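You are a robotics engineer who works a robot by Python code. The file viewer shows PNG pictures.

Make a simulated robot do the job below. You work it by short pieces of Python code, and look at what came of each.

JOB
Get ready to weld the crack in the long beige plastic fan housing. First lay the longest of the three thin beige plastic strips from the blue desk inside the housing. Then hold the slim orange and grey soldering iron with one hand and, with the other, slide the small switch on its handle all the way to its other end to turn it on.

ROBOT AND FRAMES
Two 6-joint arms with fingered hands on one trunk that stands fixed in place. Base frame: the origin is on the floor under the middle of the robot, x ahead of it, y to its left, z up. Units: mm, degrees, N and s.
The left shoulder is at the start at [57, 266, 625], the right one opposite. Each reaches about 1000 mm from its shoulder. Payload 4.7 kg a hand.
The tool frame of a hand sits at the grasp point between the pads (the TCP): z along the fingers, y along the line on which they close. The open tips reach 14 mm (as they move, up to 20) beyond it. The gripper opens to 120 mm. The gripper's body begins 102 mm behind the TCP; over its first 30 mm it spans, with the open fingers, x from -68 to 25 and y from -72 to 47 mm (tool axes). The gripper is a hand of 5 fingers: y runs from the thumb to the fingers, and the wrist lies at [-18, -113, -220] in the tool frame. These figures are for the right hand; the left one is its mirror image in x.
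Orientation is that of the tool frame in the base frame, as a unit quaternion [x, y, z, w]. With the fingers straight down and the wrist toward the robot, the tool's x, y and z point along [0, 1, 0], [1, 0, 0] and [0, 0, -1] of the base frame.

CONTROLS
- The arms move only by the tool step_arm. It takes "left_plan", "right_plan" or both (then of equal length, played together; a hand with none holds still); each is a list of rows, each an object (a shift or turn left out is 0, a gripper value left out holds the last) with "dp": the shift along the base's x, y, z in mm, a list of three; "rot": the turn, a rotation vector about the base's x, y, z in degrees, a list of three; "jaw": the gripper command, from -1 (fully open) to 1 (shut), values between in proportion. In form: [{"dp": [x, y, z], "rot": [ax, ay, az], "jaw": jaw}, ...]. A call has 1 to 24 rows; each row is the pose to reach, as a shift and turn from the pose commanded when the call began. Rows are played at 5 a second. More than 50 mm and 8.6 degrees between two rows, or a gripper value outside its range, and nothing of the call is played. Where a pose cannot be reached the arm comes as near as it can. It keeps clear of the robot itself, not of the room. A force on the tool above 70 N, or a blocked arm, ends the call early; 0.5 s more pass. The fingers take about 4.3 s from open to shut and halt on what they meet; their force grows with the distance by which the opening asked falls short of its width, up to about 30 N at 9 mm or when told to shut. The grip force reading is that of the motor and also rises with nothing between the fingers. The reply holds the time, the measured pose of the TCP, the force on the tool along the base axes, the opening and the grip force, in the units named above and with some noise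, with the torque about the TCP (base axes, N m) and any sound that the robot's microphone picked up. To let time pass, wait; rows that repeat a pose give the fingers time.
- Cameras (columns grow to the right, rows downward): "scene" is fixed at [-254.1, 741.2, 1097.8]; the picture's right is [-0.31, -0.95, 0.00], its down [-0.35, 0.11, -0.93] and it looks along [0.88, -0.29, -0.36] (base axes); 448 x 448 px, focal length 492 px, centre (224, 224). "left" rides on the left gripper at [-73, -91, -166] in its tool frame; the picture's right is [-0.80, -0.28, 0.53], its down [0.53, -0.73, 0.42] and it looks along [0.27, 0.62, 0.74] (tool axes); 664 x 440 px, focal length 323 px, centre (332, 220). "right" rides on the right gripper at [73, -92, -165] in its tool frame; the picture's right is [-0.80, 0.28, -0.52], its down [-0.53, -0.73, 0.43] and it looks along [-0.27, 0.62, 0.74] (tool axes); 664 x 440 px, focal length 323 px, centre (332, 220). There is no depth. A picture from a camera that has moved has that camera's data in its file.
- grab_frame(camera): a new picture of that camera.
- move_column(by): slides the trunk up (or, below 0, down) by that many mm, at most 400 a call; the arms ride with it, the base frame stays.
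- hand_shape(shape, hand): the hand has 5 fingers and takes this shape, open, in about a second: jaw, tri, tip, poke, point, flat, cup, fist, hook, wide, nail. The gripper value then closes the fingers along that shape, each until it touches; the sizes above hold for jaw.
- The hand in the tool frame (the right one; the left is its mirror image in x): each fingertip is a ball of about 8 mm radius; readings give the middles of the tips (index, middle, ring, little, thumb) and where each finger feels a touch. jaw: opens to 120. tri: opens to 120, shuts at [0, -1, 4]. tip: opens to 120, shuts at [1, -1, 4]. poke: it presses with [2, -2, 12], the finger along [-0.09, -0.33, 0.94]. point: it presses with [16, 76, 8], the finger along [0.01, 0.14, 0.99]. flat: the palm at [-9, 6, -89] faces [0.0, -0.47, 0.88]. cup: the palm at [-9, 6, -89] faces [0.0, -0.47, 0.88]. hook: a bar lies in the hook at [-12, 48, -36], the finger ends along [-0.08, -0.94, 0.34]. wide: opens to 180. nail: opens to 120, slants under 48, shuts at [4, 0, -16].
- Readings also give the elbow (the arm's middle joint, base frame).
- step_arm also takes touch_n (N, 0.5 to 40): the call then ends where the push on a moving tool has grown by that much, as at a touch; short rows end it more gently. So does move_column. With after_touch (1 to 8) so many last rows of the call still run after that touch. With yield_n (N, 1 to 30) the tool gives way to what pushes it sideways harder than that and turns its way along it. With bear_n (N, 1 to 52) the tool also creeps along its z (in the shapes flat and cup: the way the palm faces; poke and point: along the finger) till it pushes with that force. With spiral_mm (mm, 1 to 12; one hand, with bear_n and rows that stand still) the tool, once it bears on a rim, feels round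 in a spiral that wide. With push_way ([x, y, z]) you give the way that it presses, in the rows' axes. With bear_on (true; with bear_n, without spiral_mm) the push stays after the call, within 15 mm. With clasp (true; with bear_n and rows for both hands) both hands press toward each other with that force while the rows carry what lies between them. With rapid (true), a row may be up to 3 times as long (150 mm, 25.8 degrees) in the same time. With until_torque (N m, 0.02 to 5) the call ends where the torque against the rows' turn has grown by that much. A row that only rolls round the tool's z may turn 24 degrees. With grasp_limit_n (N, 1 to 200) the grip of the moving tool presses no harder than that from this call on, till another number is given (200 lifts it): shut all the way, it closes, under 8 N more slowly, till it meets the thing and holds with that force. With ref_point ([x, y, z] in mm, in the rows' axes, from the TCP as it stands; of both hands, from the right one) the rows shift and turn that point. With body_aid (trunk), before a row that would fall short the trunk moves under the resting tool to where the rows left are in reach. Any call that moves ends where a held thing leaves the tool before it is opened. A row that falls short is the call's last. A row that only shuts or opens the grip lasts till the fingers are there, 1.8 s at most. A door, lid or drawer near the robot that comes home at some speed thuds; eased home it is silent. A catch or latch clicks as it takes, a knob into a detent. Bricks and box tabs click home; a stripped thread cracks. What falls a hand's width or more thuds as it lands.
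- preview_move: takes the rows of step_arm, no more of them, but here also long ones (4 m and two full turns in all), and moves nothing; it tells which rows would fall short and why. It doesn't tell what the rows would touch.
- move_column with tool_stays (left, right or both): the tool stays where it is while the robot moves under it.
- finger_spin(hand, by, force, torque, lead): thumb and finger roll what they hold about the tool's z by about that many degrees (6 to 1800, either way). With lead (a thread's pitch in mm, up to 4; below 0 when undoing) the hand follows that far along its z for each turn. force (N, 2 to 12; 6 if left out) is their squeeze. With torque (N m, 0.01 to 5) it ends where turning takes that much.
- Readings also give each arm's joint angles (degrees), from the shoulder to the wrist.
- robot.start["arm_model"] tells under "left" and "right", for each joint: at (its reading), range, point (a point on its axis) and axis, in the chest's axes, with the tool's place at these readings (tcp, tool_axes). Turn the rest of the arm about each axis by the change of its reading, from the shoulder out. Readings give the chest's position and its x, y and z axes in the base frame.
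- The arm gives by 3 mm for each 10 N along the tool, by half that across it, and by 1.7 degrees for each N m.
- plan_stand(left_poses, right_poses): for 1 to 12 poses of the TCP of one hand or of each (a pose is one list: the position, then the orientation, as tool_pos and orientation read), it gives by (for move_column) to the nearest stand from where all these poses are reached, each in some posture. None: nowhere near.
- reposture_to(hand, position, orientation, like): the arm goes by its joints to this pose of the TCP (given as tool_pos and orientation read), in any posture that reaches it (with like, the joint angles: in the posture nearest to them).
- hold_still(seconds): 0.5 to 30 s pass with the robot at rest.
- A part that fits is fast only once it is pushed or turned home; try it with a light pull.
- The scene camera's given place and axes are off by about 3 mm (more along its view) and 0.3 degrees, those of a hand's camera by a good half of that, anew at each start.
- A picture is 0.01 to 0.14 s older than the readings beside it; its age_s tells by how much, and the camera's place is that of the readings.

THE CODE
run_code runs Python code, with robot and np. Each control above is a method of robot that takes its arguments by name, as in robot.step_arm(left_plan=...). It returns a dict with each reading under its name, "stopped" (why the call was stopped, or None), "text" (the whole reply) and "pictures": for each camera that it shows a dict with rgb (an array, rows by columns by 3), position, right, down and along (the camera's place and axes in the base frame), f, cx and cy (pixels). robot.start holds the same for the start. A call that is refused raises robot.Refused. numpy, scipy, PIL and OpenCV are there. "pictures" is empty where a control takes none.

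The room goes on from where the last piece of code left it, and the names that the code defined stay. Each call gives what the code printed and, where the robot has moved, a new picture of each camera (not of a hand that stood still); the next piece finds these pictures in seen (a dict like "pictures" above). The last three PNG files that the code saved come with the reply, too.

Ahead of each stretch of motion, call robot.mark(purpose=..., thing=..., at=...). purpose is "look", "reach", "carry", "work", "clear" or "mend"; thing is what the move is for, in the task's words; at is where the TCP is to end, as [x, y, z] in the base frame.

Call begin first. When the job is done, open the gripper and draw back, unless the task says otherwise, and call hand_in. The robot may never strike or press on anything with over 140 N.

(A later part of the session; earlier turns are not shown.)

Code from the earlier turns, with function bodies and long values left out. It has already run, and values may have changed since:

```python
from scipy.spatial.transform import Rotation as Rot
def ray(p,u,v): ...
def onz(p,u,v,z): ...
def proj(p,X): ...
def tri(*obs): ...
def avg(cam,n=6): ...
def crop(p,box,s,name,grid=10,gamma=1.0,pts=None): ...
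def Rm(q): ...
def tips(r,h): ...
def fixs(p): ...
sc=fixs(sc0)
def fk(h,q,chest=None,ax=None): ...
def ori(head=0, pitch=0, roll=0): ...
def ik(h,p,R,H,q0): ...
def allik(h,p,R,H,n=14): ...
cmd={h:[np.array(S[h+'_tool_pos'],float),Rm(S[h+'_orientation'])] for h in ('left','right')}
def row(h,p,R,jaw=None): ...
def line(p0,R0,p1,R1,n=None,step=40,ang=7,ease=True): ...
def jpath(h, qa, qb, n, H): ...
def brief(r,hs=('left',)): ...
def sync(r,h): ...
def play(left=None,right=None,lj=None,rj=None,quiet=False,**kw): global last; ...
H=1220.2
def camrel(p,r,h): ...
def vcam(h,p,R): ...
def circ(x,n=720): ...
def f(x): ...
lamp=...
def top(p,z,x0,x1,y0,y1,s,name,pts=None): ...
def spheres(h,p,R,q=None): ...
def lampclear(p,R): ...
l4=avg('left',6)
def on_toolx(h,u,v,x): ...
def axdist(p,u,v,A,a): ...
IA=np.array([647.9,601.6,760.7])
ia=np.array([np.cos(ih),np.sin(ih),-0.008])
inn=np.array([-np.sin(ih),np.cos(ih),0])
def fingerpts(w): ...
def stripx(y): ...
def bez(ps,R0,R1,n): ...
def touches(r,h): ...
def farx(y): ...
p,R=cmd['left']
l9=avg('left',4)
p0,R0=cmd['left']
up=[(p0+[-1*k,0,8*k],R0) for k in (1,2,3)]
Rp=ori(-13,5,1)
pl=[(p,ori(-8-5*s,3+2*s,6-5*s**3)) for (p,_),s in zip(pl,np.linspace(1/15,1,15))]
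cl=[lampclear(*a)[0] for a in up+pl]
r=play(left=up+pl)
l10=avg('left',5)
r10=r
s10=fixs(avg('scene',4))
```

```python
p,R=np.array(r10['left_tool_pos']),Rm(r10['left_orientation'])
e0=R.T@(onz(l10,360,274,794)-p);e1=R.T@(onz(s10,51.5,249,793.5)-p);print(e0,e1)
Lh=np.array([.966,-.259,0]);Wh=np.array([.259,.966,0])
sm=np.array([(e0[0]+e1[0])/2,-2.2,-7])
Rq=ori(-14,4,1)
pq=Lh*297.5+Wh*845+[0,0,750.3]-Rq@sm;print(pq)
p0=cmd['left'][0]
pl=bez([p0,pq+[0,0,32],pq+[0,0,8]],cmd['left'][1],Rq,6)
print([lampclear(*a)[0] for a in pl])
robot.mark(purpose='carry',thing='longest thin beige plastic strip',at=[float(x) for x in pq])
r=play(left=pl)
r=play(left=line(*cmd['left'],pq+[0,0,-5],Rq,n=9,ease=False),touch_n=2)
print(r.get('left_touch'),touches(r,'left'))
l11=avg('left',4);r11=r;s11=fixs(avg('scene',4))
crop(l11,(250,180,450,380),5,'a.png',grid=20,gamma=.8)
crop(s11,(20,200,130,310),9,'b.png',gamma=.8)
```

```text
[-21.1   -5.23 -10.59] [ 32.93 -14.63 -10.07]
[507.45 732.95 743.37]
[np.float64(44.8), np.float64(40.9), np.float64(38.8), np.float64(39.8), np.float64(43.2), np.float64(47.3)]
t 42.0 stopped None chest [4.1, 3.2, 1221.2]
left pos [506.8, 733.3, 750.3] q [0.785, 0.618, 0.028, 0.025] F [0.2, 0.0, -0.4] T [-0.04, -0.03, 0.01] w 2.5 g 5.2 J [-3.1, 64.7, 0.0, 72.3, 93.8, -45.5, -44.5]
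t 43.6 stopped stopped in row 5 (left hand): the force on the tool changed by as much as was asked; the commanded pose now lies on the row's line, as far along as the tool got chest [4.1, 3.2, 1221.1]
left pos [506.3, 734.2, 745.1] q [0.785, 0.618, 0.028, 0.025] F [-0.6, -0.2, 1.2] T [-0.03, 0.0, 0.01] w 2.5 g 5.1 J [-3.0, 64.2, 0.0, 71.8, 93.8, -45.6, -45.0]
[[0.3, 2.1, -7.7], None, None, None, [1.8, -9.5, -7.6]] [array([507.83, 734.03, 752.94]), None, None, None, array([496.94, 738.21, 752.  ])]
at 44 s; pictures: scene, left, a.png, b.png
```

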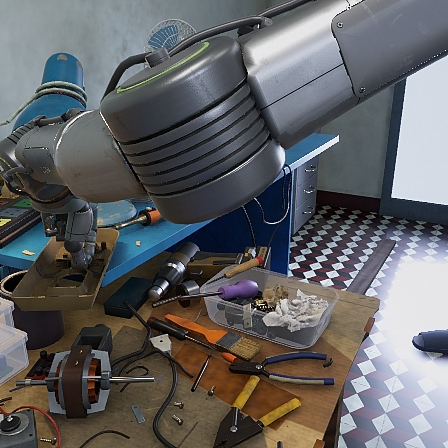

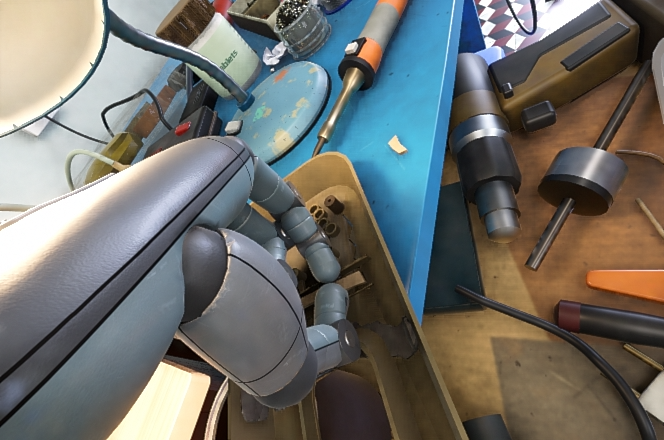

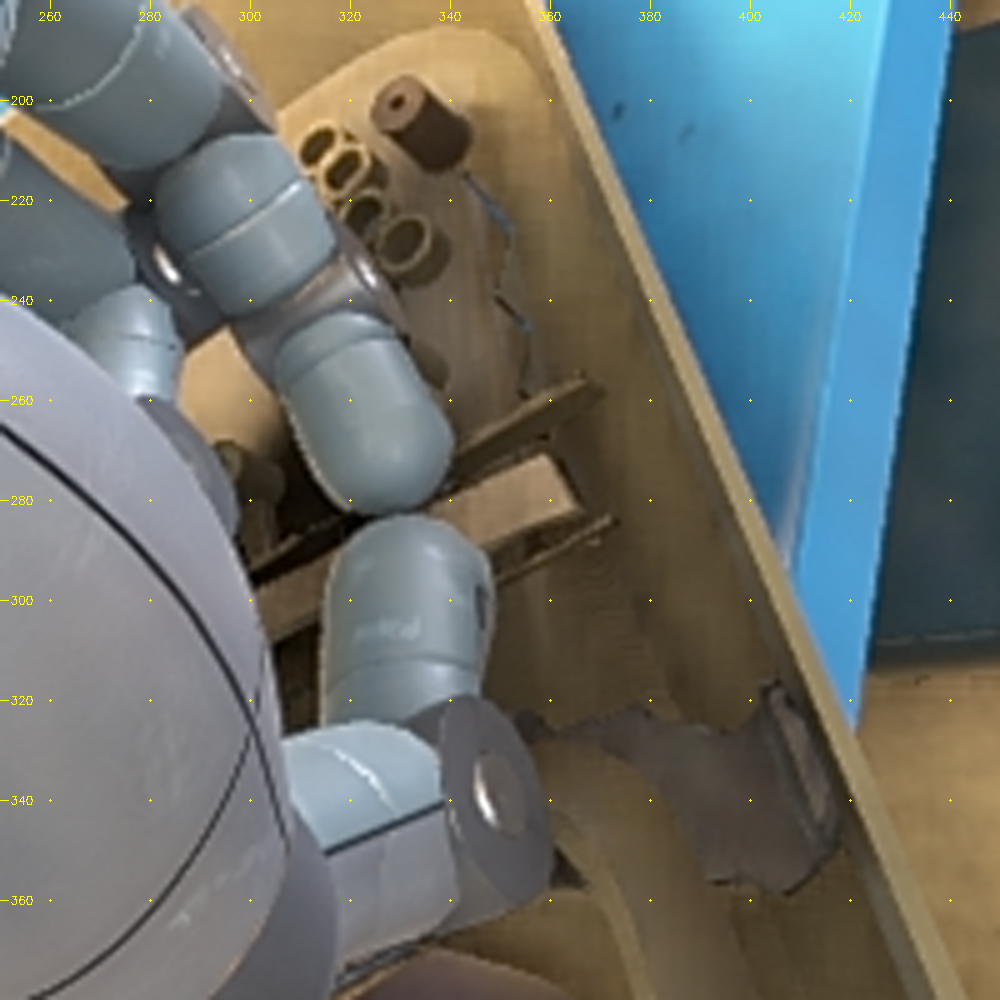

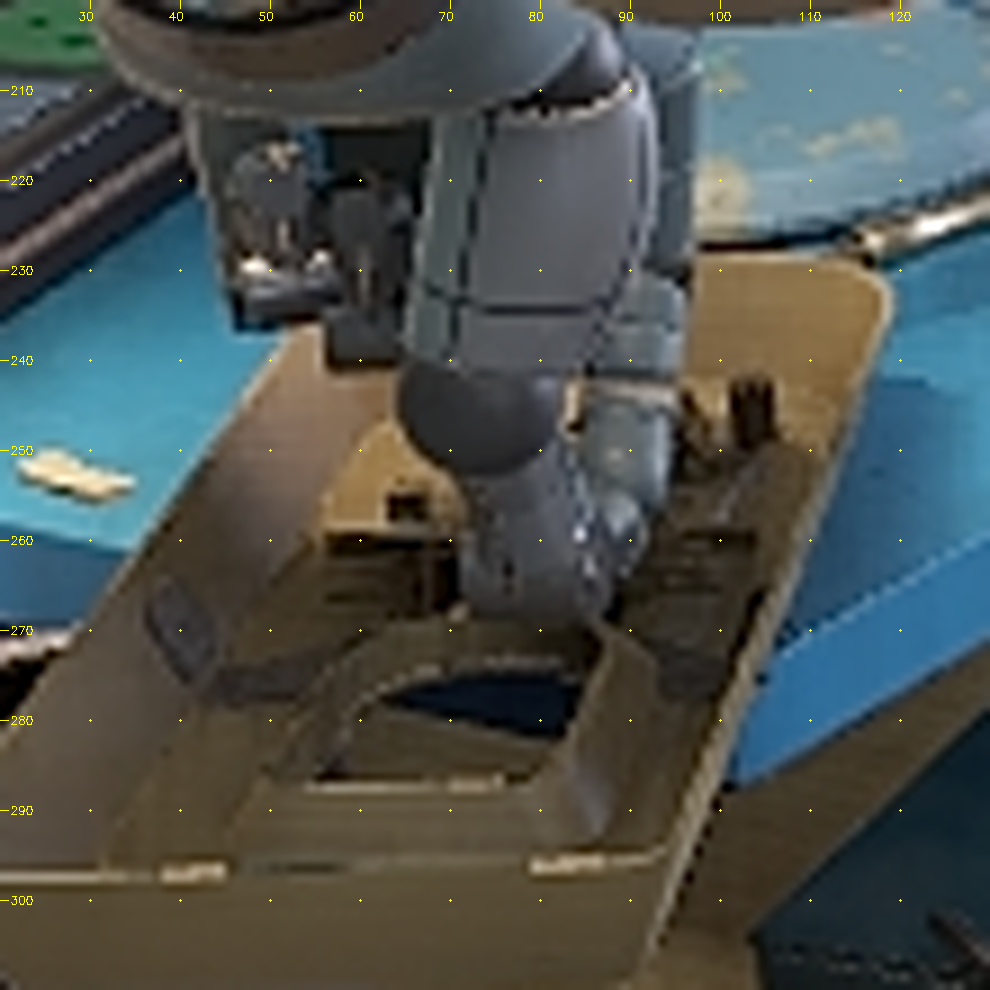

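```python
p0,R0=cmd['left']
robot.mark(purpose='clear',thing='longest thin beige plastic strip',at=[485,735,786])
r=play(left=[(p0+[0,0,0.6],R0)]*4,lj=1-2*13/120)
print(r.get('left_touch'),r['left_fingertips'])
l12=avg('left',3)
crop(l12,(250,180,450,380),4,'b.png',grid=20,gamma=.8)
assert r['left_width']>9
pl=bez([cmd['left'][0],p0+[0,0,30],(485,735,786)],R0,R0,6)
r=play(left=pl)
print(r.get('left_touch'))
l13=avg('left',4);s13=fixs(avg('scene',4))
crop(l13,(250,180,450,380),5,'a.png',grid=20,gamma=.8)
crop(s13,(20,200,130,310),9,'c.png',gamma=.8)
```

```text
t 45.5 stopped None chest [4.0, 2.9, 1221.2]
left pos [506.2, 733.9, 748.4] q [0.786, 0.618, 0.027, 0.024] F [0.6, -0.1, 2.9] T [-0.02, 0.11, -0.03] w 12.7 g 0.1 J [-2.9, 64.3, 0.0, 71.8, 93.7, -45.7, -44.9]
[None, None, None, None, [-1.2, -35.2, -11.6]] [[-4.5, 13.0, -14.8], [10.1, -2.8, -66.5], [29.9, -5.7, -76.1], [43.1, -7.5, -81.6], [-2.9, -18.7, -15.8]]
t 47.3 stopped None chest [3.9, 3.3, 1221.2]
left pos [485.5, 733.2, 787.4] q [0.786, 0.617, 0.029, 0.026] F [0.4, -1.0, 0.3] T [-0.02, -0.03, -0.01] w 14.1 g 0.0 J [-9.2, 71.0, 0.0, 78.8, 98.7, -42.3, -41.1]
None
at 47 s; pictures: scene, left, b.png, a.png, c.png
```

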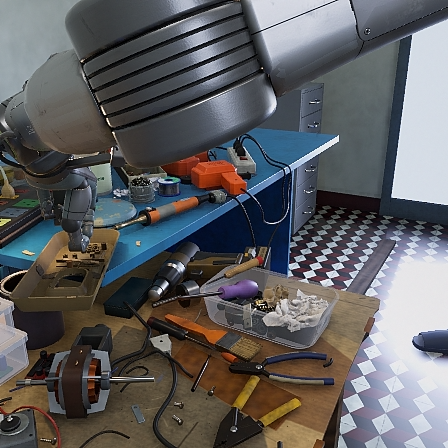

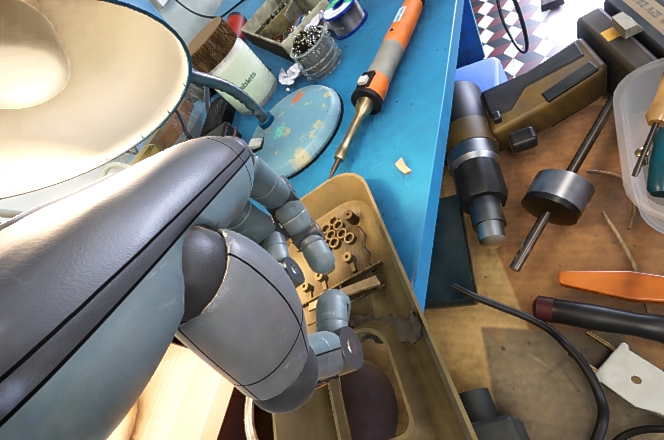

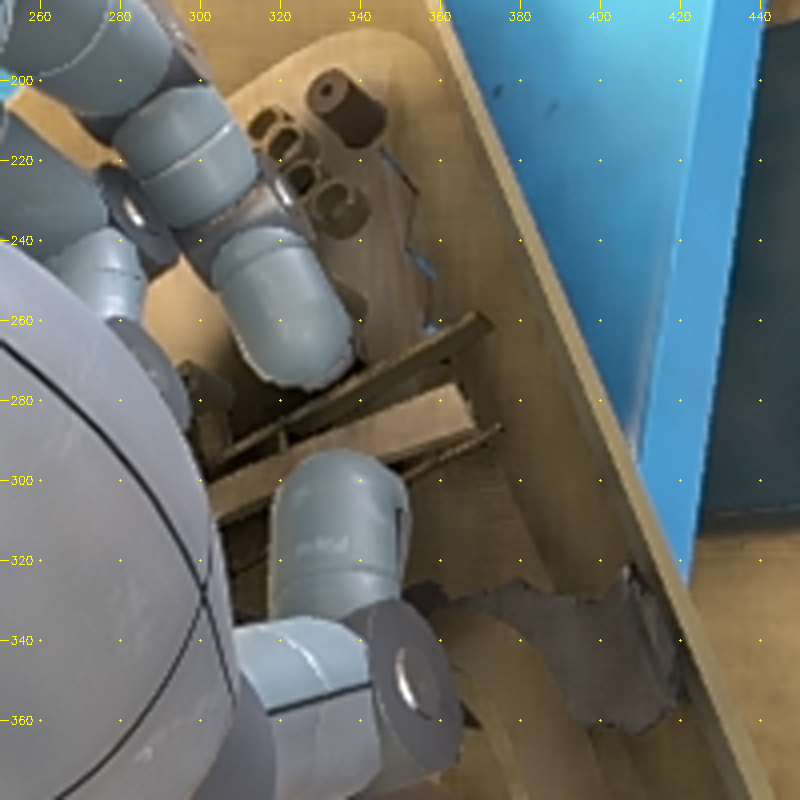

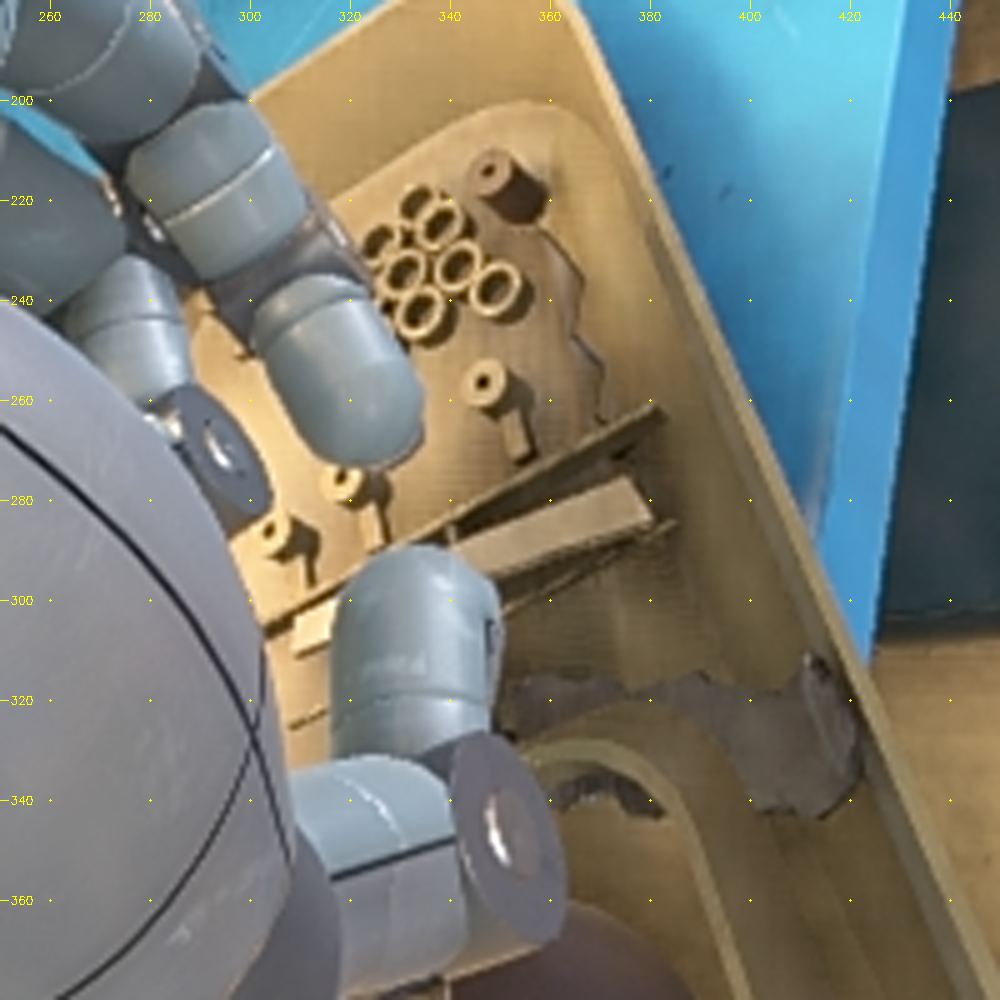

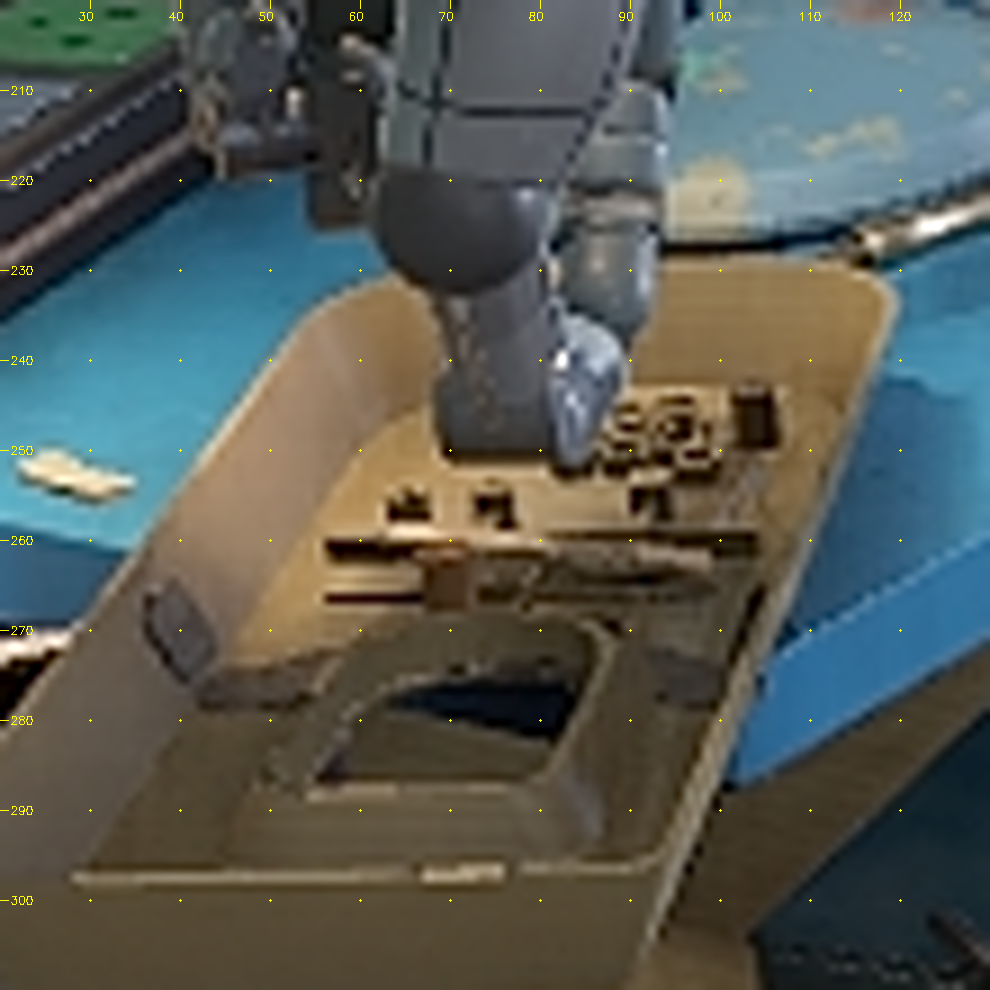

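```python
def handsph(h):
    m=1 if h=='left' else -1;o=[]
    for x in (-10,10,30,50):
        for y,z,rr in [(25,-100,19),(-5,-112,21),(-35,-128,23),(38,-75,11),(33,-50,11)]: o.append([m*x,y,z,rr])
        o.append([m*x,20,-25,10] if (h=='left' or x==-10) else [m*x,10,-45,10])
        if h=='left': o.append([m*x,20,0 if x<50 else -18,9])
    for x,y,z,rr in [(18,-60,-150,34),(18,-80,-176,38),(18,-113,-220,55),(-5,-45,-95,24),(-5,-40,-65,20),(-2,-25,-35,13),(-73,-91,-166,25),(-60,-105,-185,25),(-30,-90,-180,20)]: o.append([m*x,y,z,rr])
    return np.array(o,float)
HS={h:handsph(h) for h in ('left','right')}
def hh(pl,Rl,pr,Rr):
    a=pl+HS['left'][:,:3]@Rl.T;b=pr+HS['right'][:,:3]@Rr.T
    return (np.linalg.norm(a[:,None]-b[None],axis=2)-HS['left'][:,3][:,None]-HS['right'][:,3][None]).min()
def los(pl,Rl,A,B):
    a=pl+HS['left'][:,:3]@Rl.T;L=A+np.linspace(0,1,40)[:,None]*(B-A)
    return (np.linalg.norm(a[:,None]-L[None],axis=2)-HS['left'][:,3][:,None]).min()
SG=98
for pos in [(650,220,840),(670,170,840)]:
 for hl,pl_ in [(-70,0),(-70,15),(-85,0),(-85,15)]:
  Rl=ori(hl,pl_);pl=np.array(pos,float);ql,el=ik('left',pl,Rl,H,[25,25,0,100,60,-100,-40])
  lump=pl+Rl@[-110,0,0]
  print(pos,hl,pl_,ql,round(el,1),'cord',round(np.linalg.norm(lump-[948,179,746])))
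  knob=pl+Rl@[SG,0,-19]
  for hr,pr_,rr in [(75,25,0),(90,25,0),(90,25,15),(105,30,10),(75,25,20),(90,40,15)]:
    Rr=ori(hr,pr_,rr);pr=pl+Rl@[SG,0,-26]-Rr@[3,1,4]
    qr,er=ik('right',pr,Rr,H,[50,-15,0,60,42,-80,-60])
    print('      ',hr,pr_,rr,qr,round(er,1),'hh',round(hh(pl,Rl,pr,Rr)),'los',round(los(pl,Rl,knob+Rl@[-12,0,0],pr+Rr@[73,-92,-165])))
```

```text
(650, 220, 840) -70 0 [  33.17   19.08    0.     92.05   54.05 -100.13  -45.95] 0.0 cord 412
       75 25 0 [ 59.83 -14.71   0.    40.35  50.79 -57.41 -61.  ] 0.0 hh -13 los -7
       90 25 0 [ 75.36 -11.55   0.     9.78  72.28 -59.27 -87.91] 11.5 hh 3 los -4
       90 25 15 [ 75.2  -10.67   0.     9.78  73.6  -64.37 -80.89] 46.9 hh 19 los 9
       105 30 10 [ 75.   -10.23   0.     9.78  76.11 -69.8  -92.77] 68.7 hh 24 los 16
       75 25 20 [ 74.02 -10.71   0.     9.78  75.51 -59.13 -72.32] 25.6 hh 9 los 1
       90 40 15 [ 70.98  -9.53   0.     9.79  87.97 -65.57 -92.22] 50.3 hh 23 los 11
(650, 220, 840) -70 15 [ 28.2   23.72   0.    91.13  69.56 -86.84 -50.26] 0.0 cord 412
       75 25 0 [ 60.08 -15.22   0.    39.72  50.59 -56.78 -61.03] 0.0 hh 1 los -6
       90 25 0 [ 75.38 -12.07   0.     9.78  72.11 -58.66 -87.74] 12.2 hh 7 los 2
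       90 25 15 [ 75.21 -11.17   0.     9.78  73.49 -63.8  -80.75] 47.4 hh 24 los 12
       105 30 10 [ 75.01 -10.72   0.     9.78  76.03 -69.25 -92.67] 69.2 hh 23 los 21
       75 25 20 [ 74.03 -11.22   0.     9.78  75.36 -58.55 -72.18] 26.1 hh 17 los 5
       90 40 15 [ 70.99 -10.03   0.     9.79  87.89 -65.   -92.22] 50.7 hh 24 los 16
(650, 220, 840) -85 0 [  36.57   19.13    0.     85.2    59.01 -105.5   -59.74] 0.0 cord 419
       75 25 0 [ 58.15 -12.93   0.    43.5   51.26 -59.96 -60.84] 0.0 hh 3 los -4
       90 25 0 [ 74.98  -9.63   0.     9.78  72.89 -61.71 -88.79] 8.1 hh 9 los 7
       90 25 15 [ 74.86  -8.84   0.     9.78  73.95 -66.65 -81.63] 43.8 hh 29 los 19
       105 30 10 [ 74.68  -8.46   0.     9.79  76.28 -72.03 -93.38] 65.8 hh 23 los 26
       75 25 20 [ 73.66  -8.82   0.     9.79  76.02 -61.5  -73.09] 22.5 hh 25 los 13
       90 40 15 [ 70.65  -7.69   0.     9.79  88.18 -67.88 -92.5 ] 47.8 hh 27 los 22
(650, 220, 840) -85 15 [ 33.47  23.52   0.    81.12  75.6  -95.9  -64.13] 0.0 cord 419
       75 25 0 [ 58.77 -13.35   0.    42.17  51.37 -59.06 -61.18] 0.0 hh 7 los 2
       90 25 0 [ 75.02 -10.14   0.     9.78  72.73 -60.91 -88.64] 9.7 hh 12 los 13
       90 25 15 [ 74.9   -9.33   0.     9.78  73.84 -65.89 -81.51] 45.2 hh 29 los 22
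       105 30 10 [ 74.72  -8.93   0.     9.78  76.21 -71.3  -93.29] 67.2 hh 23 los 26
       75 25 20 [ 73.69  -9.33   0.     9.79  75.87 -60.72 -72.95] 24.0 hh 28 los 16
       90 40 15 [ 70.69  -8.18   0.     9.79  88.11 -67.12 -92.5 ] 49.2 hh 27 los 23
(670, 170, 840) -70 0 [ 36.37  13.15   0.    88.5   48.07 -99.89 -46.2 ] 0.0 cord 396
       75 25 0 [ 58.91 -10.42   0.    41.96  54.18 -60.7  -62.76] 0.0 hh -13 los -7
       90 25 0 [ 74.67  -7.57   0.     9.79  73.5  -63.07 -89.83] 10.6 hh 3 los -4
       90 25 15 [ 74.6   -6.85   0.     9.79  74.29 -67.9  -82.51] 46.4 hh 19 los 9
       105 30 10 [ 74.46  -6.5    0.     9.79  76.45 -73.27 -94.14] 68.5 hh 24 los 16
       75 25 20 [ 73.39  -6.79   0.     9.79  76.51 -62.8  -73.94] 25.2 hh 9 los 1
       90 40 15 [ 70.47  -5.7    0.     9.79  88.41 -69.14 -92.83] 51.0 hh 23 los 11
(670, 170, 840) -70 15 [ 31.31  17.65   0.    88.74  63.46 -87.3  -49.67] 0.0 cord 396
       75 25 0 [ 59.02 -10.96   0.    41.62  53.82 -60.21 -62.68] 0.0 hh 1 los -6
       90 25 0 [ 74.69  -8.08   0.     9.79  73.35 -62.53 -89.66] 10.8 hh 7 los 2
       90 25 15 [ 74.62  -7.35   0.     9.79  74.19 -67.4  -82.36] 46.6 hh 24 los 12
       105 30 10 [ 74.47  -6.98   0.     9.79  76.39 -72.78 -94.03] 68.7 hh 23 los 21
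       75 25 20 [ 73.41  -7.3    0.     9.79  76.38 -62.28 -73.8 ] 25.4 hh 17 los 5
       90 40 15 [ 70.48  -6.2    0.     9.79  88.34 -68.64 -92.82] 51.1 hh 24 los 16
(670, 170, 840) -85 0 [  39.84   13.66    0.     81.35   53.56 -104.61  -59.84] 0.0 cord 399
       75 25 0 [ 57.76  -8.49   0.    44.02  55.21 -62.74 -62.95] 0.0 hh 3 los -4
       90 25 0 [ 74.28  -5.66   0.     9.79  74.06 -65.25 -90.71] 8.4 hh 9 los 7
       90 25 15 [ 74.26  -5.04   0.     9.79  74.6  -69.96 -83.26] 44.4 hh 29 los 19
       105 30 10 [ 74.13  -4.73   0.     9.79  76.59 -75.29 -94.78] 66.7 hh 23 los 26
       75 25 20 [ 73.02  -4.92   0.     9.79  76.97 -64.92 -74.7 ] 23.3 hh 25 los 13
       90 40 15 [ 70.14  -3.87   0.     9.8   88.61 -71.21 -93.14] 49.6 hh 27 los 22
(670, 170, 840) -85 15 [ 36.58  18.1    0.    78.35  70.3  -95.27 -63.57] 0.0 cord 399
       75 25 0 [ 58.25  -8.96   0.    42.97  55.16 -61.99 -63.21] 0.0 hh 7 los 2
       90 25 0 [ 74.32  -6.18   0.     9.79  73.91 -64.52 -90.56] 9.6 hh 12 los 13
       90 25 15 [ 74.3   -5.53   0.     9.79  74.5  -69.26 -83.13] 45.6 hh 29 los 22
       105 30 10 [ 74.17  -5.2    0.     9.79  76.53 -74.61 -94.68] 67.8 hh 23 los 26
       75 25 20 [ 73.07  -5.43   0.     9.79  76.84 -64.21 -74.56] 24.5 hh 28 los 16
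       90 40 15 [ 70.18  -4.36   0.     9.8   88.54 -70.51 -93.12] 50.6 hh 27 los 23
at 47 s; pictures: none, as the robot has not moved
```

```python
for pos,tilt,yaw in [((640,210,850),20,0),((640,210,850),30,0),((630,230,850),25,10),((620,200,860),20,10),((630,250,850),25,15)]:
  G=(Rot.from_euler('z',yaw,degrees=True)*Rot.from_euler('y',-tilt,degrees=True)).as_matrix()
  Rl=G@ori(-90,15);pl=np.array(pos,float);ql,el=ik('left',pl,Rl,H,[25,25,0,100,60,-100,-40])
  lump=pl+Rl@[-110,0,0];knob=pl+Rl@[SG,0,-19]
  print(pos,tilt,yaw,ql,round(el,1),'cord',round(np.linalg.norm(lump-[948,179,746])),lump,'elbow',fk('left',ql,[4,3,H])[2][3],'knob',knob,proj(sc,knob))
  for hr,pr_,rr in [(75,25,12),(75,35,12),(70,25,18),(80,20,10)]:
    Rr=G@ori(hr,pr_,rr);pr=pl+Rl@[SG,0,-26]-Rr@[3,1,4]
    qr,er=ik('right',pr,Rr,H,[50,-15,0,60,42,-80,-60])
    print('      ',hr,pr_,rr,qr,round(er,1),'hh',round(hh(pl,Rl,pr,Rr)),'los',round(los(pl,Rl,knob+Rl@[-12,0,0],pr+Rr@[73,-92,-165])),'finger in left frame',Rl.T@Rr@[-.09,-.33,.94],'cam',Rl.T@(pr+Rr@[73,-92,-165]-knob))
```

```text
(640, 210, 850) 20 0 [ 26.72  23.49   0.    95.12  73.85 -88.93 -75.79] 0.0 cord 418 [536.63 210.   812.38] elbow [302.97 421.27 889.68] knob [725.81 214.92 900.76] [314.48 127.18]
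       75 25 12 [ 51.48 -13.88   0.    61.01  49.28 -67.83 -64.54] 0.0 hh 26 los 14 finger in left frame [-0.08 -0.37  0.92] cam [-73.69 173.25 -88.65]
       75 35 12 [ 49.74 -12.04   0.    58.    63.03 -64.54 -75.61] 0.0 hh 23 los 17 finger in left frame [-0.03 -0.52  0.85] cam [-78.62 183.32 -55.18]
       70 25 18 [ 51.97 -13.1    0.    59.17  51.95 -66.94 -60.54] 0.0 hh 26 los 15 finger in left frame [-0.16 -0.4   0.9 ] cam [-68.67 174.32 -90.71]
       80 20 10 [ 54.66 -14.3    0.    58.96  44.55 -71.48 -64.14] 0.0 hh 26 los 14 finger in left frame [-0.07 -0.28  0.96] cam [ -64.77  169.8  -102.31]
(640, 210, 850) 30 0 [ 22.67  23.5    0.   100.21  72.55 -82.78 -82.44] 0.0 cord 407 [544.74 210.   795.  ] elbow [275.28 425.84 875.05] knob [715.69 214.92 914.89] [317.07 121.5 ]
       75 25 12 [ 46.12 -16.88   0.    71.28  43.97 -68.24 -69.94] 0.0 hh 26 los 14 finger in left frame [-0.08 -0.37  0.92] cam [-73.69 173.25 -88.65]
       75 35 12 [ 45.1  -14.31   0.    67.37  58.84 -65.11 -80.88] 0.0 hh 23 los 17 finger in left frame [-0.03 -0.52  0.85] cam [-78.62 183.32 -55.18]
       70 25 18 [ 46.68 -15.92   0.    69.65  46.69 -67.43 -65.54] 0.0 hh 26 los 15 finger in left frame [-0.16 -0.4   0.9 ] cam [-68.67 174.32 -90.71]
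       80 20 10 [ 48.71 -17.68   0.    70.55  37.94 -72.22 -68.86] 0.0 hh 26 los 14 finger in left frame [-0.07 -0.28  0.96] cam [ -64.77  169.8  -102.31]
(630, 230, 850) 25 10 [ 20.27  25.21   0.   104.73  68.35 -80.16 -69.96] 0.0 cord 421 [531.82 212.69 803.51] elbow [257.84 439.88 872.47] knob [708.98 248.92 908.05] [304.23 126.02]
       75 25 12 [ 55.01 -15.11   0.    54.94  54.94 -69.7  -75.98] 0.0 hh 26 los 14 finger in left frame [-0.08 -0.37  0.92] cam [-73.69 173.25 -88.65]
       75 35 12 [ 54.82 -12.99   0.    49.24  69.41 -68.03 -87.75] 0.0 hh 23 los 17 finger in left frame [-0.03 -0.52  0.85] cam [-78.62 183.32 -55.18]
       70 25 18 [ 55.93 -14.32   0.    52.39  57.78 -68.92 -72.23] 0.0 hh 26 los 15 finger in left frame [-0.16 -0.4   0.9 ] cam [-68.67 174.32 -90.71]
       80 20 10 [ 57.62 -15.84   0.    53.99  49.13 -72.7  -75.1 ] 0.0 hh 26 los 14 finger in left frame [-0.07 -0.28  0.96] cam [ -64.77  169.8  -102.31]
(620, 200, 860) 20 10 [ 22.36  21.98   0.   106.17  66.16 -85.35 -63.32] 0.0 cord 437 [518.2  182.05 822.38] elbow [273.57 415.67 869.7 ] knob [703.66 219.74 910.76] [317.57 124.43]
       75 25 12 [ 54.39 -12.8    0.    57.45  56.24 -74.38 -70.68] 0.0 hh 26 los 14 finger in left frame [-0.08 -0.37  0.92] cam [-73.69 173.25 -88.65]
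       75 35 12 [ 53.46 -10.91   0.    52.89  69.42 -72.02 -81.02] 0.0 hh 23 los 17 finger in left frame [-0.03 -0.52  0.85] cam [-78.62 183.32 -55.18]
       70 25 18 [ 55.14 -12.07   0.    55.06  58.8  -73.54 -66.79] 0.0 hh 26 los 15 finger in left frame [-0.16 -0.4   0.9 ] cam [-68.67 174.32 -90.71]
       80 20 10 [ 57.21 -13.45   0.    55.98  51.14 -77.6  -70.66] 0.0 hh 26 los 14 finger in left frame [-0.07 -0.28  0.96] cam [ -64.77  169.8  -102.31]
(630, 250, 850) 25 15 [ 18.55  27.19   0.   106.49  66.75 -76.93 -66.14] 0.0 cord 421 [533.7  224.2  803.51] elbow [244.78 454.77 873.73] knob [707.03 275.73 908.05] [293.32 126.86]
       75 25 12 [ 61.17 -15.21   0.    43.48  60.66 -68.37 -82.87] 0.0 hh 26 los 14 finger in left frame [-0.08 -0.37  0.92] cam [-73.69 173.25 -88.65]
       75 35 12 [ 62.52 -13.14   0.    34.7   76.13 -67.85 -96.63] 0.0 hh 23 los 17 finger in left frame [-0.03 -0.52  0.85] cam [-78.62 183.32 -55.18]
       70 25 18 [ 62.63 -14.45   0.    39.82  63.95 -67.57 -79.87] 0.0 hh 26 los 15 finger in left frame [-0.16 -0.4   0.9 ] cam [-68.67 174.32 -90.71]
       80 20 10 [ 63.72 -15.95   0.    42.59  54.65 -70.63 -81.76] 0.0 hh 26 los 14 finger in left frame [-0.07 -0.28  0.96] cam [ -64.77  169.8  -102.31]
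at 47 s; pictures: none, as the robot has not moved
```

```python
SG=98
pI=IA+ia*SG;print(pI)
RI=ori(32.8,0,0)
p0,R0=cmd['left']
pl=bez([p0,(440,660,795),(450,550,820),(600,500,865),pI+[-3,-2,85]],R0,RI,18)
cl=[lampclear(*a)[0] for a in pl]
print([float(c_) for c_ in cl],max(np.linalg.norm(a[0]-b[0]) for a,b in zip(pl[:-1],pl[1:])))
assert min(cl)>25
robot.mark(purpose='reach',thing='slim orange and grey soldering iron',at=[float(x) for x in pI])
r=play(left=pl,lj=[None]*4+[-0.2]*14)
assert r['stopped'] is None
r=robot.hand_shape(shape='tri',hand='left');last=r;print(r['left_fingertips'],r['left_width'])
l14=avg('left',4);r14=r;s14=fixs(avg('scene',4))
crop(l14,(230,60,630,440),3,'a.png',grid=20,pts=[IA+ia*s for s in (-106,-50,0,50,98,130,170)])
top(l14,760,600,820,380,680,4,'b.png',pts=[IA+ia*s for s in (-50,0,50,98,130,170)])
```

```text
[700.99 519.22 759.92]
[37.3, 36.7, 36.0, 34.3, 31.6, 27.0, 28.1, 35.2, 46.6, 61.1, 75.0, 89.7, 103.2, 116.5, 127.7, 135.5, 141.4, 145.5] 27.57386661873378
t 51.5 stopped None chest [5.2, 3.1, 1220.5]
left pos [698.9, 516.1, 847.4] q [0.48, 0.877, -0.003, -0.001] F [0.3, -0.2, 0.1] T [-0.04, 0.01, 0.0] w 72.0 g 0.0 J [27.1, 36.9, 0.0, 93.4, 15.6, -89.8, 37.4]
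[[-9.2, 66.9, 3.6], [10.4, 61.5, 5.1], [29.1, -8.9, -65.6], [42.9, -9.1, -72.9], [-0.3, -68.8, 2.9]] 112.3
at 53 s; pictures: scene, left, a.png, b.png
```

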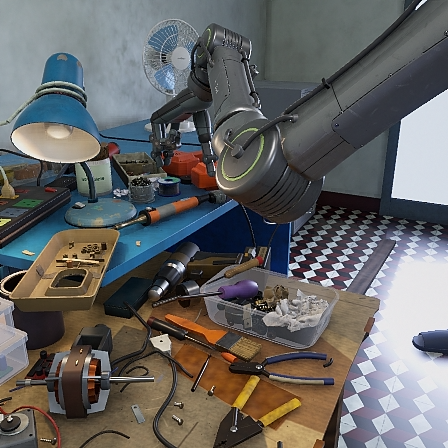

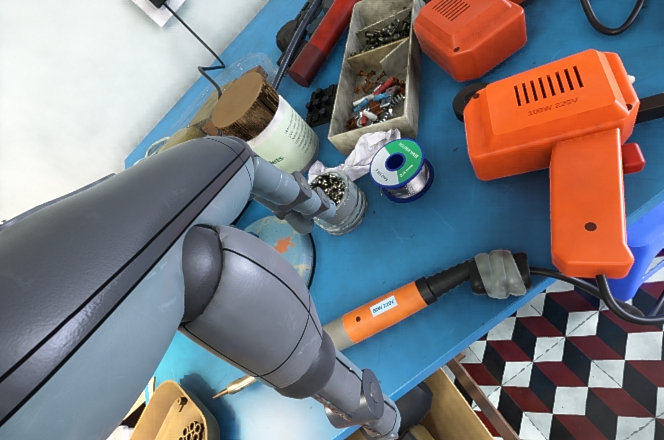

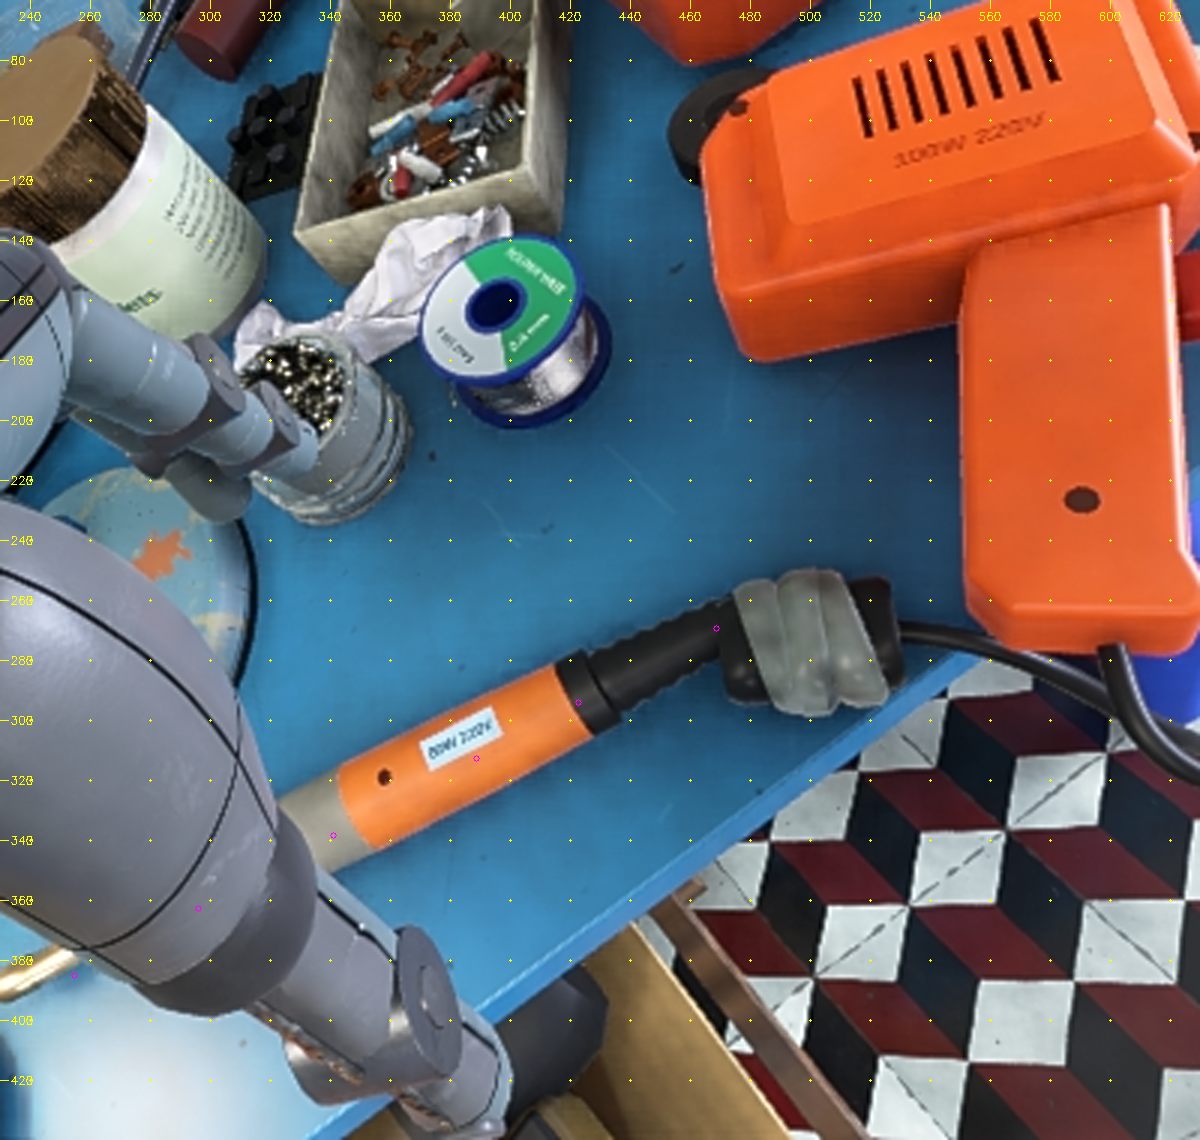

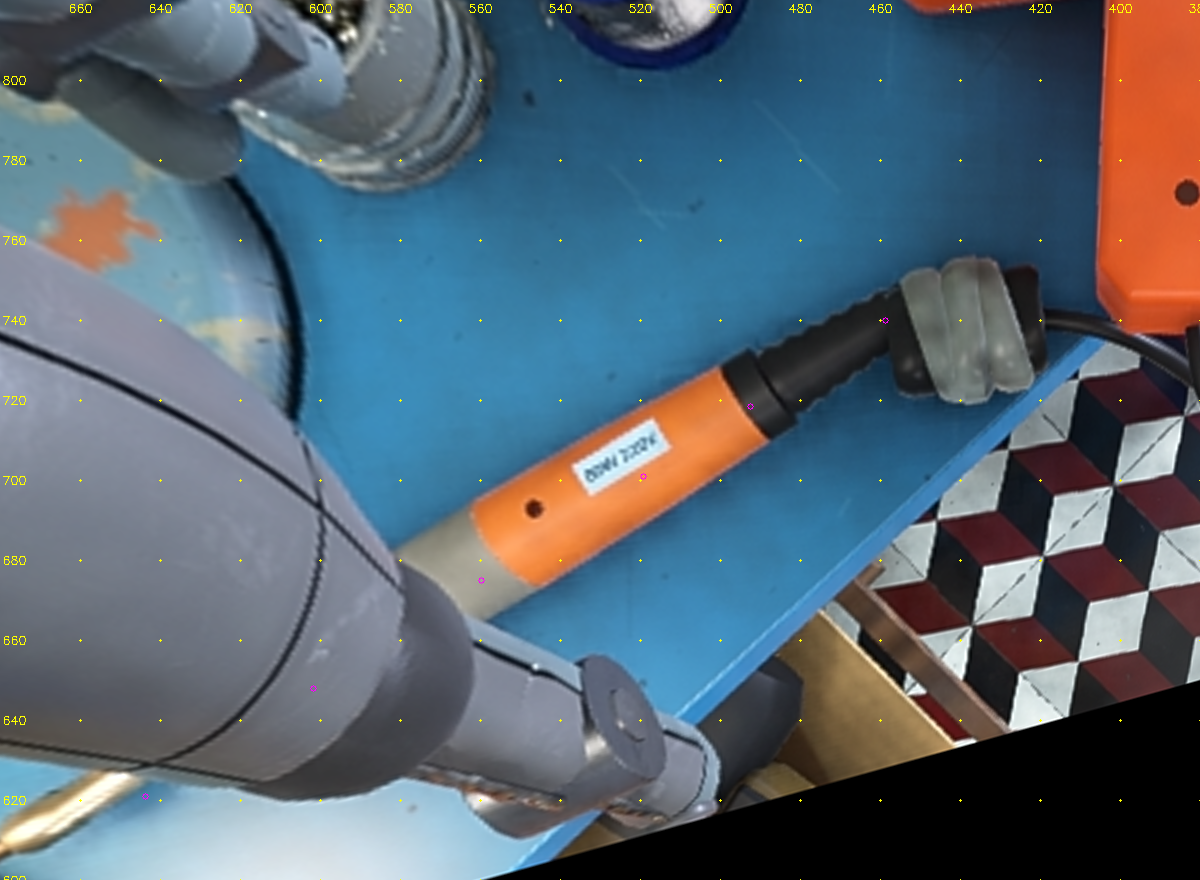

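```python
RI=ori(32,0,0);pI=IA+ia*SG+inn*1.2;pI[2]=760.0
robot.mark(purpose='reach',thing='slim orange and grey soldering iron',at=[float(x) for x in pI])
r=play(left=line(*cmd['left'],pI+[0,0,9],RI,n=13),lj=1-2*44/120)
off=np.array(r['left_tool_pos'])-cmd['left'][0];print('offset',off)
sync(r,'left')
r=play(left=line(*cmd['left'],pI,RI,n=3,ease=False),touch_n=3)
print(r.get('left_touch'),r['left_fingertips'],tips(r,'left'))
l15=avg('left',4);r15=r
crop(l15,(150,100,600,440),3,'a.png',grid=20,pts=[pI+ia*s for s in (-200,-150,-98,-50,0,30,70)])
```

```text
t 55.7 stopped None chest [5.1, 3.0, 1220.5]
left pos [701.2, 518.8, 770.2] q [0.485, 0.874, -0.002, -0.004] F [-0.2, 0.2, 0.0] T [-0.04, -0.03, 0.02] w 45.0 g 0.1 J [24.2, 32.8, 0.0, 86.0, 11.7, -79.6, 35.2]
offset [-0.8  -1.07  1.2 ]
t 56.8 stopped None chest [5.2, 3.0, 1220.5]
left pos [702.2, 521.7, 761.2] q [0.485, 0.874, 0.003, -0.001] F [0.6, -0.3, -0.7] T [0.01, 0.01, 0.02] w 45.0 g 0.0 J [23.6, 32.3, 0.0, 85.2, 10.9, -77.7, 35.3]
None [[-9.7, 30.5, 4.3], [11.2, 31.0, 4.9], [28.9, -7.5, -65.6], [42.8, -9.0, -74.4], [0.3, -31.0, 2.7]] [[733.22 529.63 756.99]
 [722.58 547.64 756.48]
 [680.47 541.85 826.9 ]
 [671.83 552.79 835.76]
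 [675.74 505.57 758.37]]
at 57 s; pictures: scene, left, a.png
```

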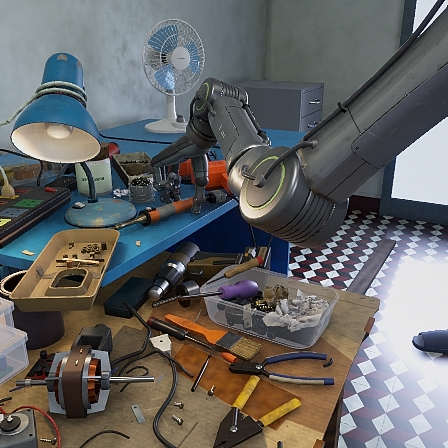

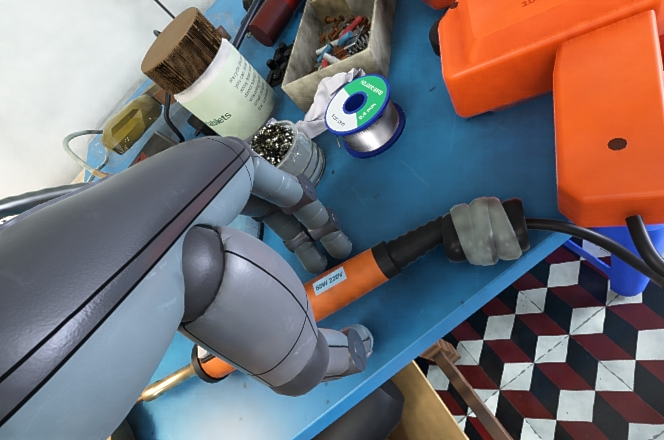

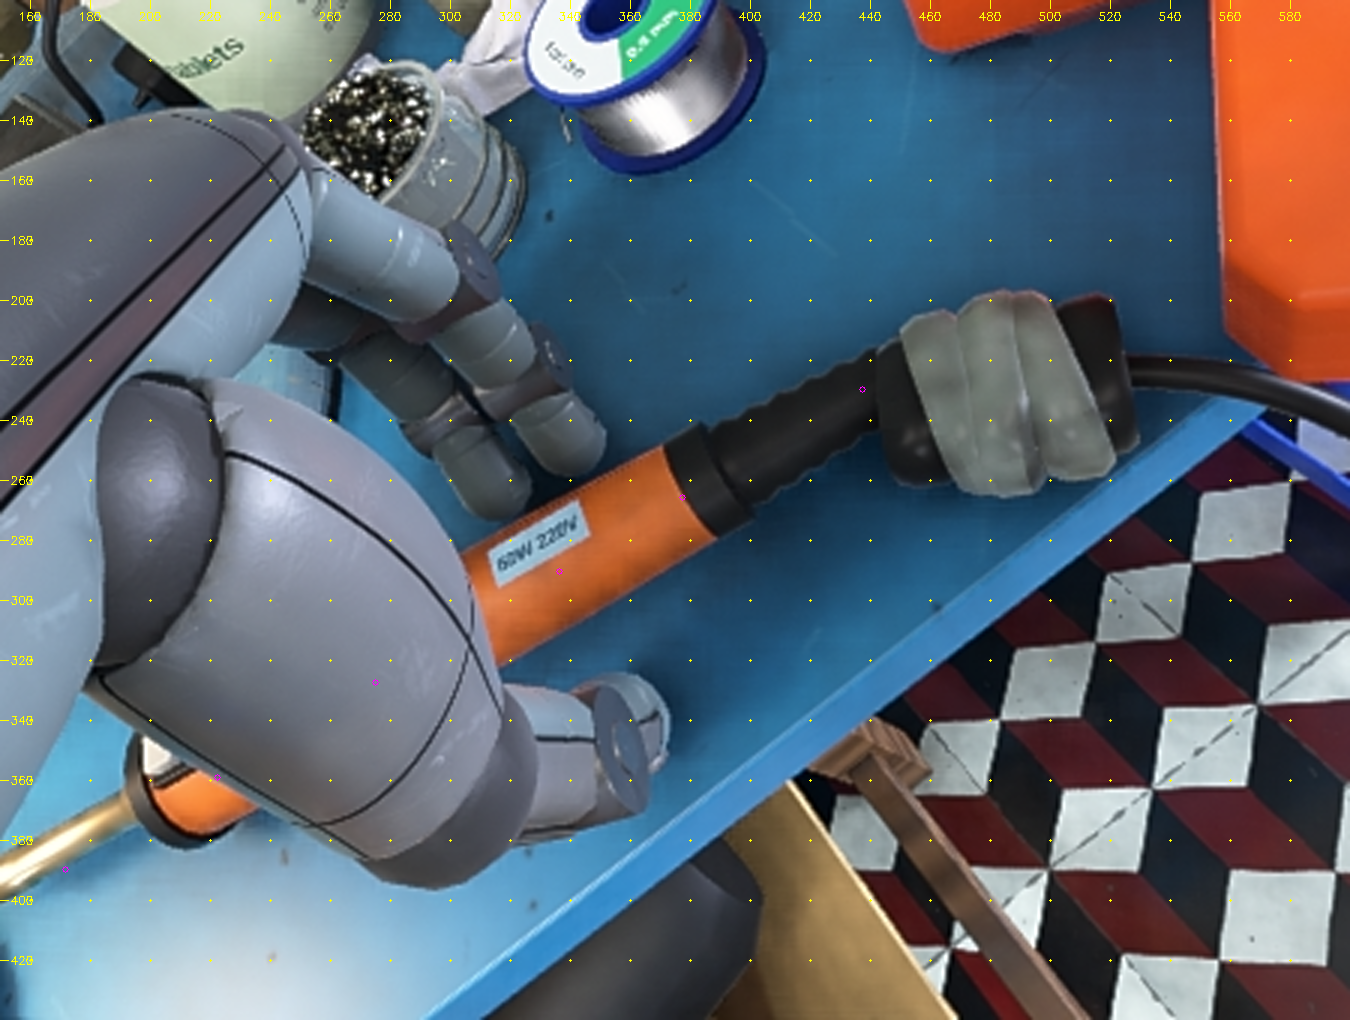

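```python
p,R=cmd['left'];p=p+[0,0,-1.7]
r=play(left=[(p,R)]*3,lj=1,grasp_limit_n=22)
print(r.get('left_touch'),r['left_fingertips'],tips(r,'left'))
l16=avg('left',4);r16=r
crop(l16,(100,150,600,440),2.8 if False else 3,'a.png',grid=20)
print(r['text'][-200:])
```

```text
t 57.9 stopped None chest [4.8, 2.8, 1220.5]
left pos [703.3, 520.0, 760.8] q [0.485, 0.874, 0.002, 0.0] F [-0.9, -1.1, 2.2] T [0.02, 0.02, -0.02] w 24.5 g 0.1 J [23.6, 32.2, 0.0, 84.9, 10.9, -77.5, 35.2]
[None, None, None, None, [-4.9, -27.4, 15.4]] [[-10.6, 19.6, 4.5], [10.3, 18.2, 4.5], [28.9, -7.5, -65.6], [42.8, -9.0, -74.4], [-0.1, -22.0, 4.0]] [[725.55 521.39 756.35]
 [713.3  538.39 756.38]
 [681.52 540.32 826.43]
 [672.87 551.3  835.25]
 [684.69 508.29 756.72]]
rn about the tool's z of: [110.0, -110.0]
trunk travel left (down, up): [-698.0, 242.0]
chest position: [4.8, 2.8, 1220.5]
chest axes: [[1.0, 0.0, -0.0043], [0.0, 1.0, -0.0019], [0.0043, 0.0019, 1.0]]
at 58 s; pictures: scene, left, a.png
```

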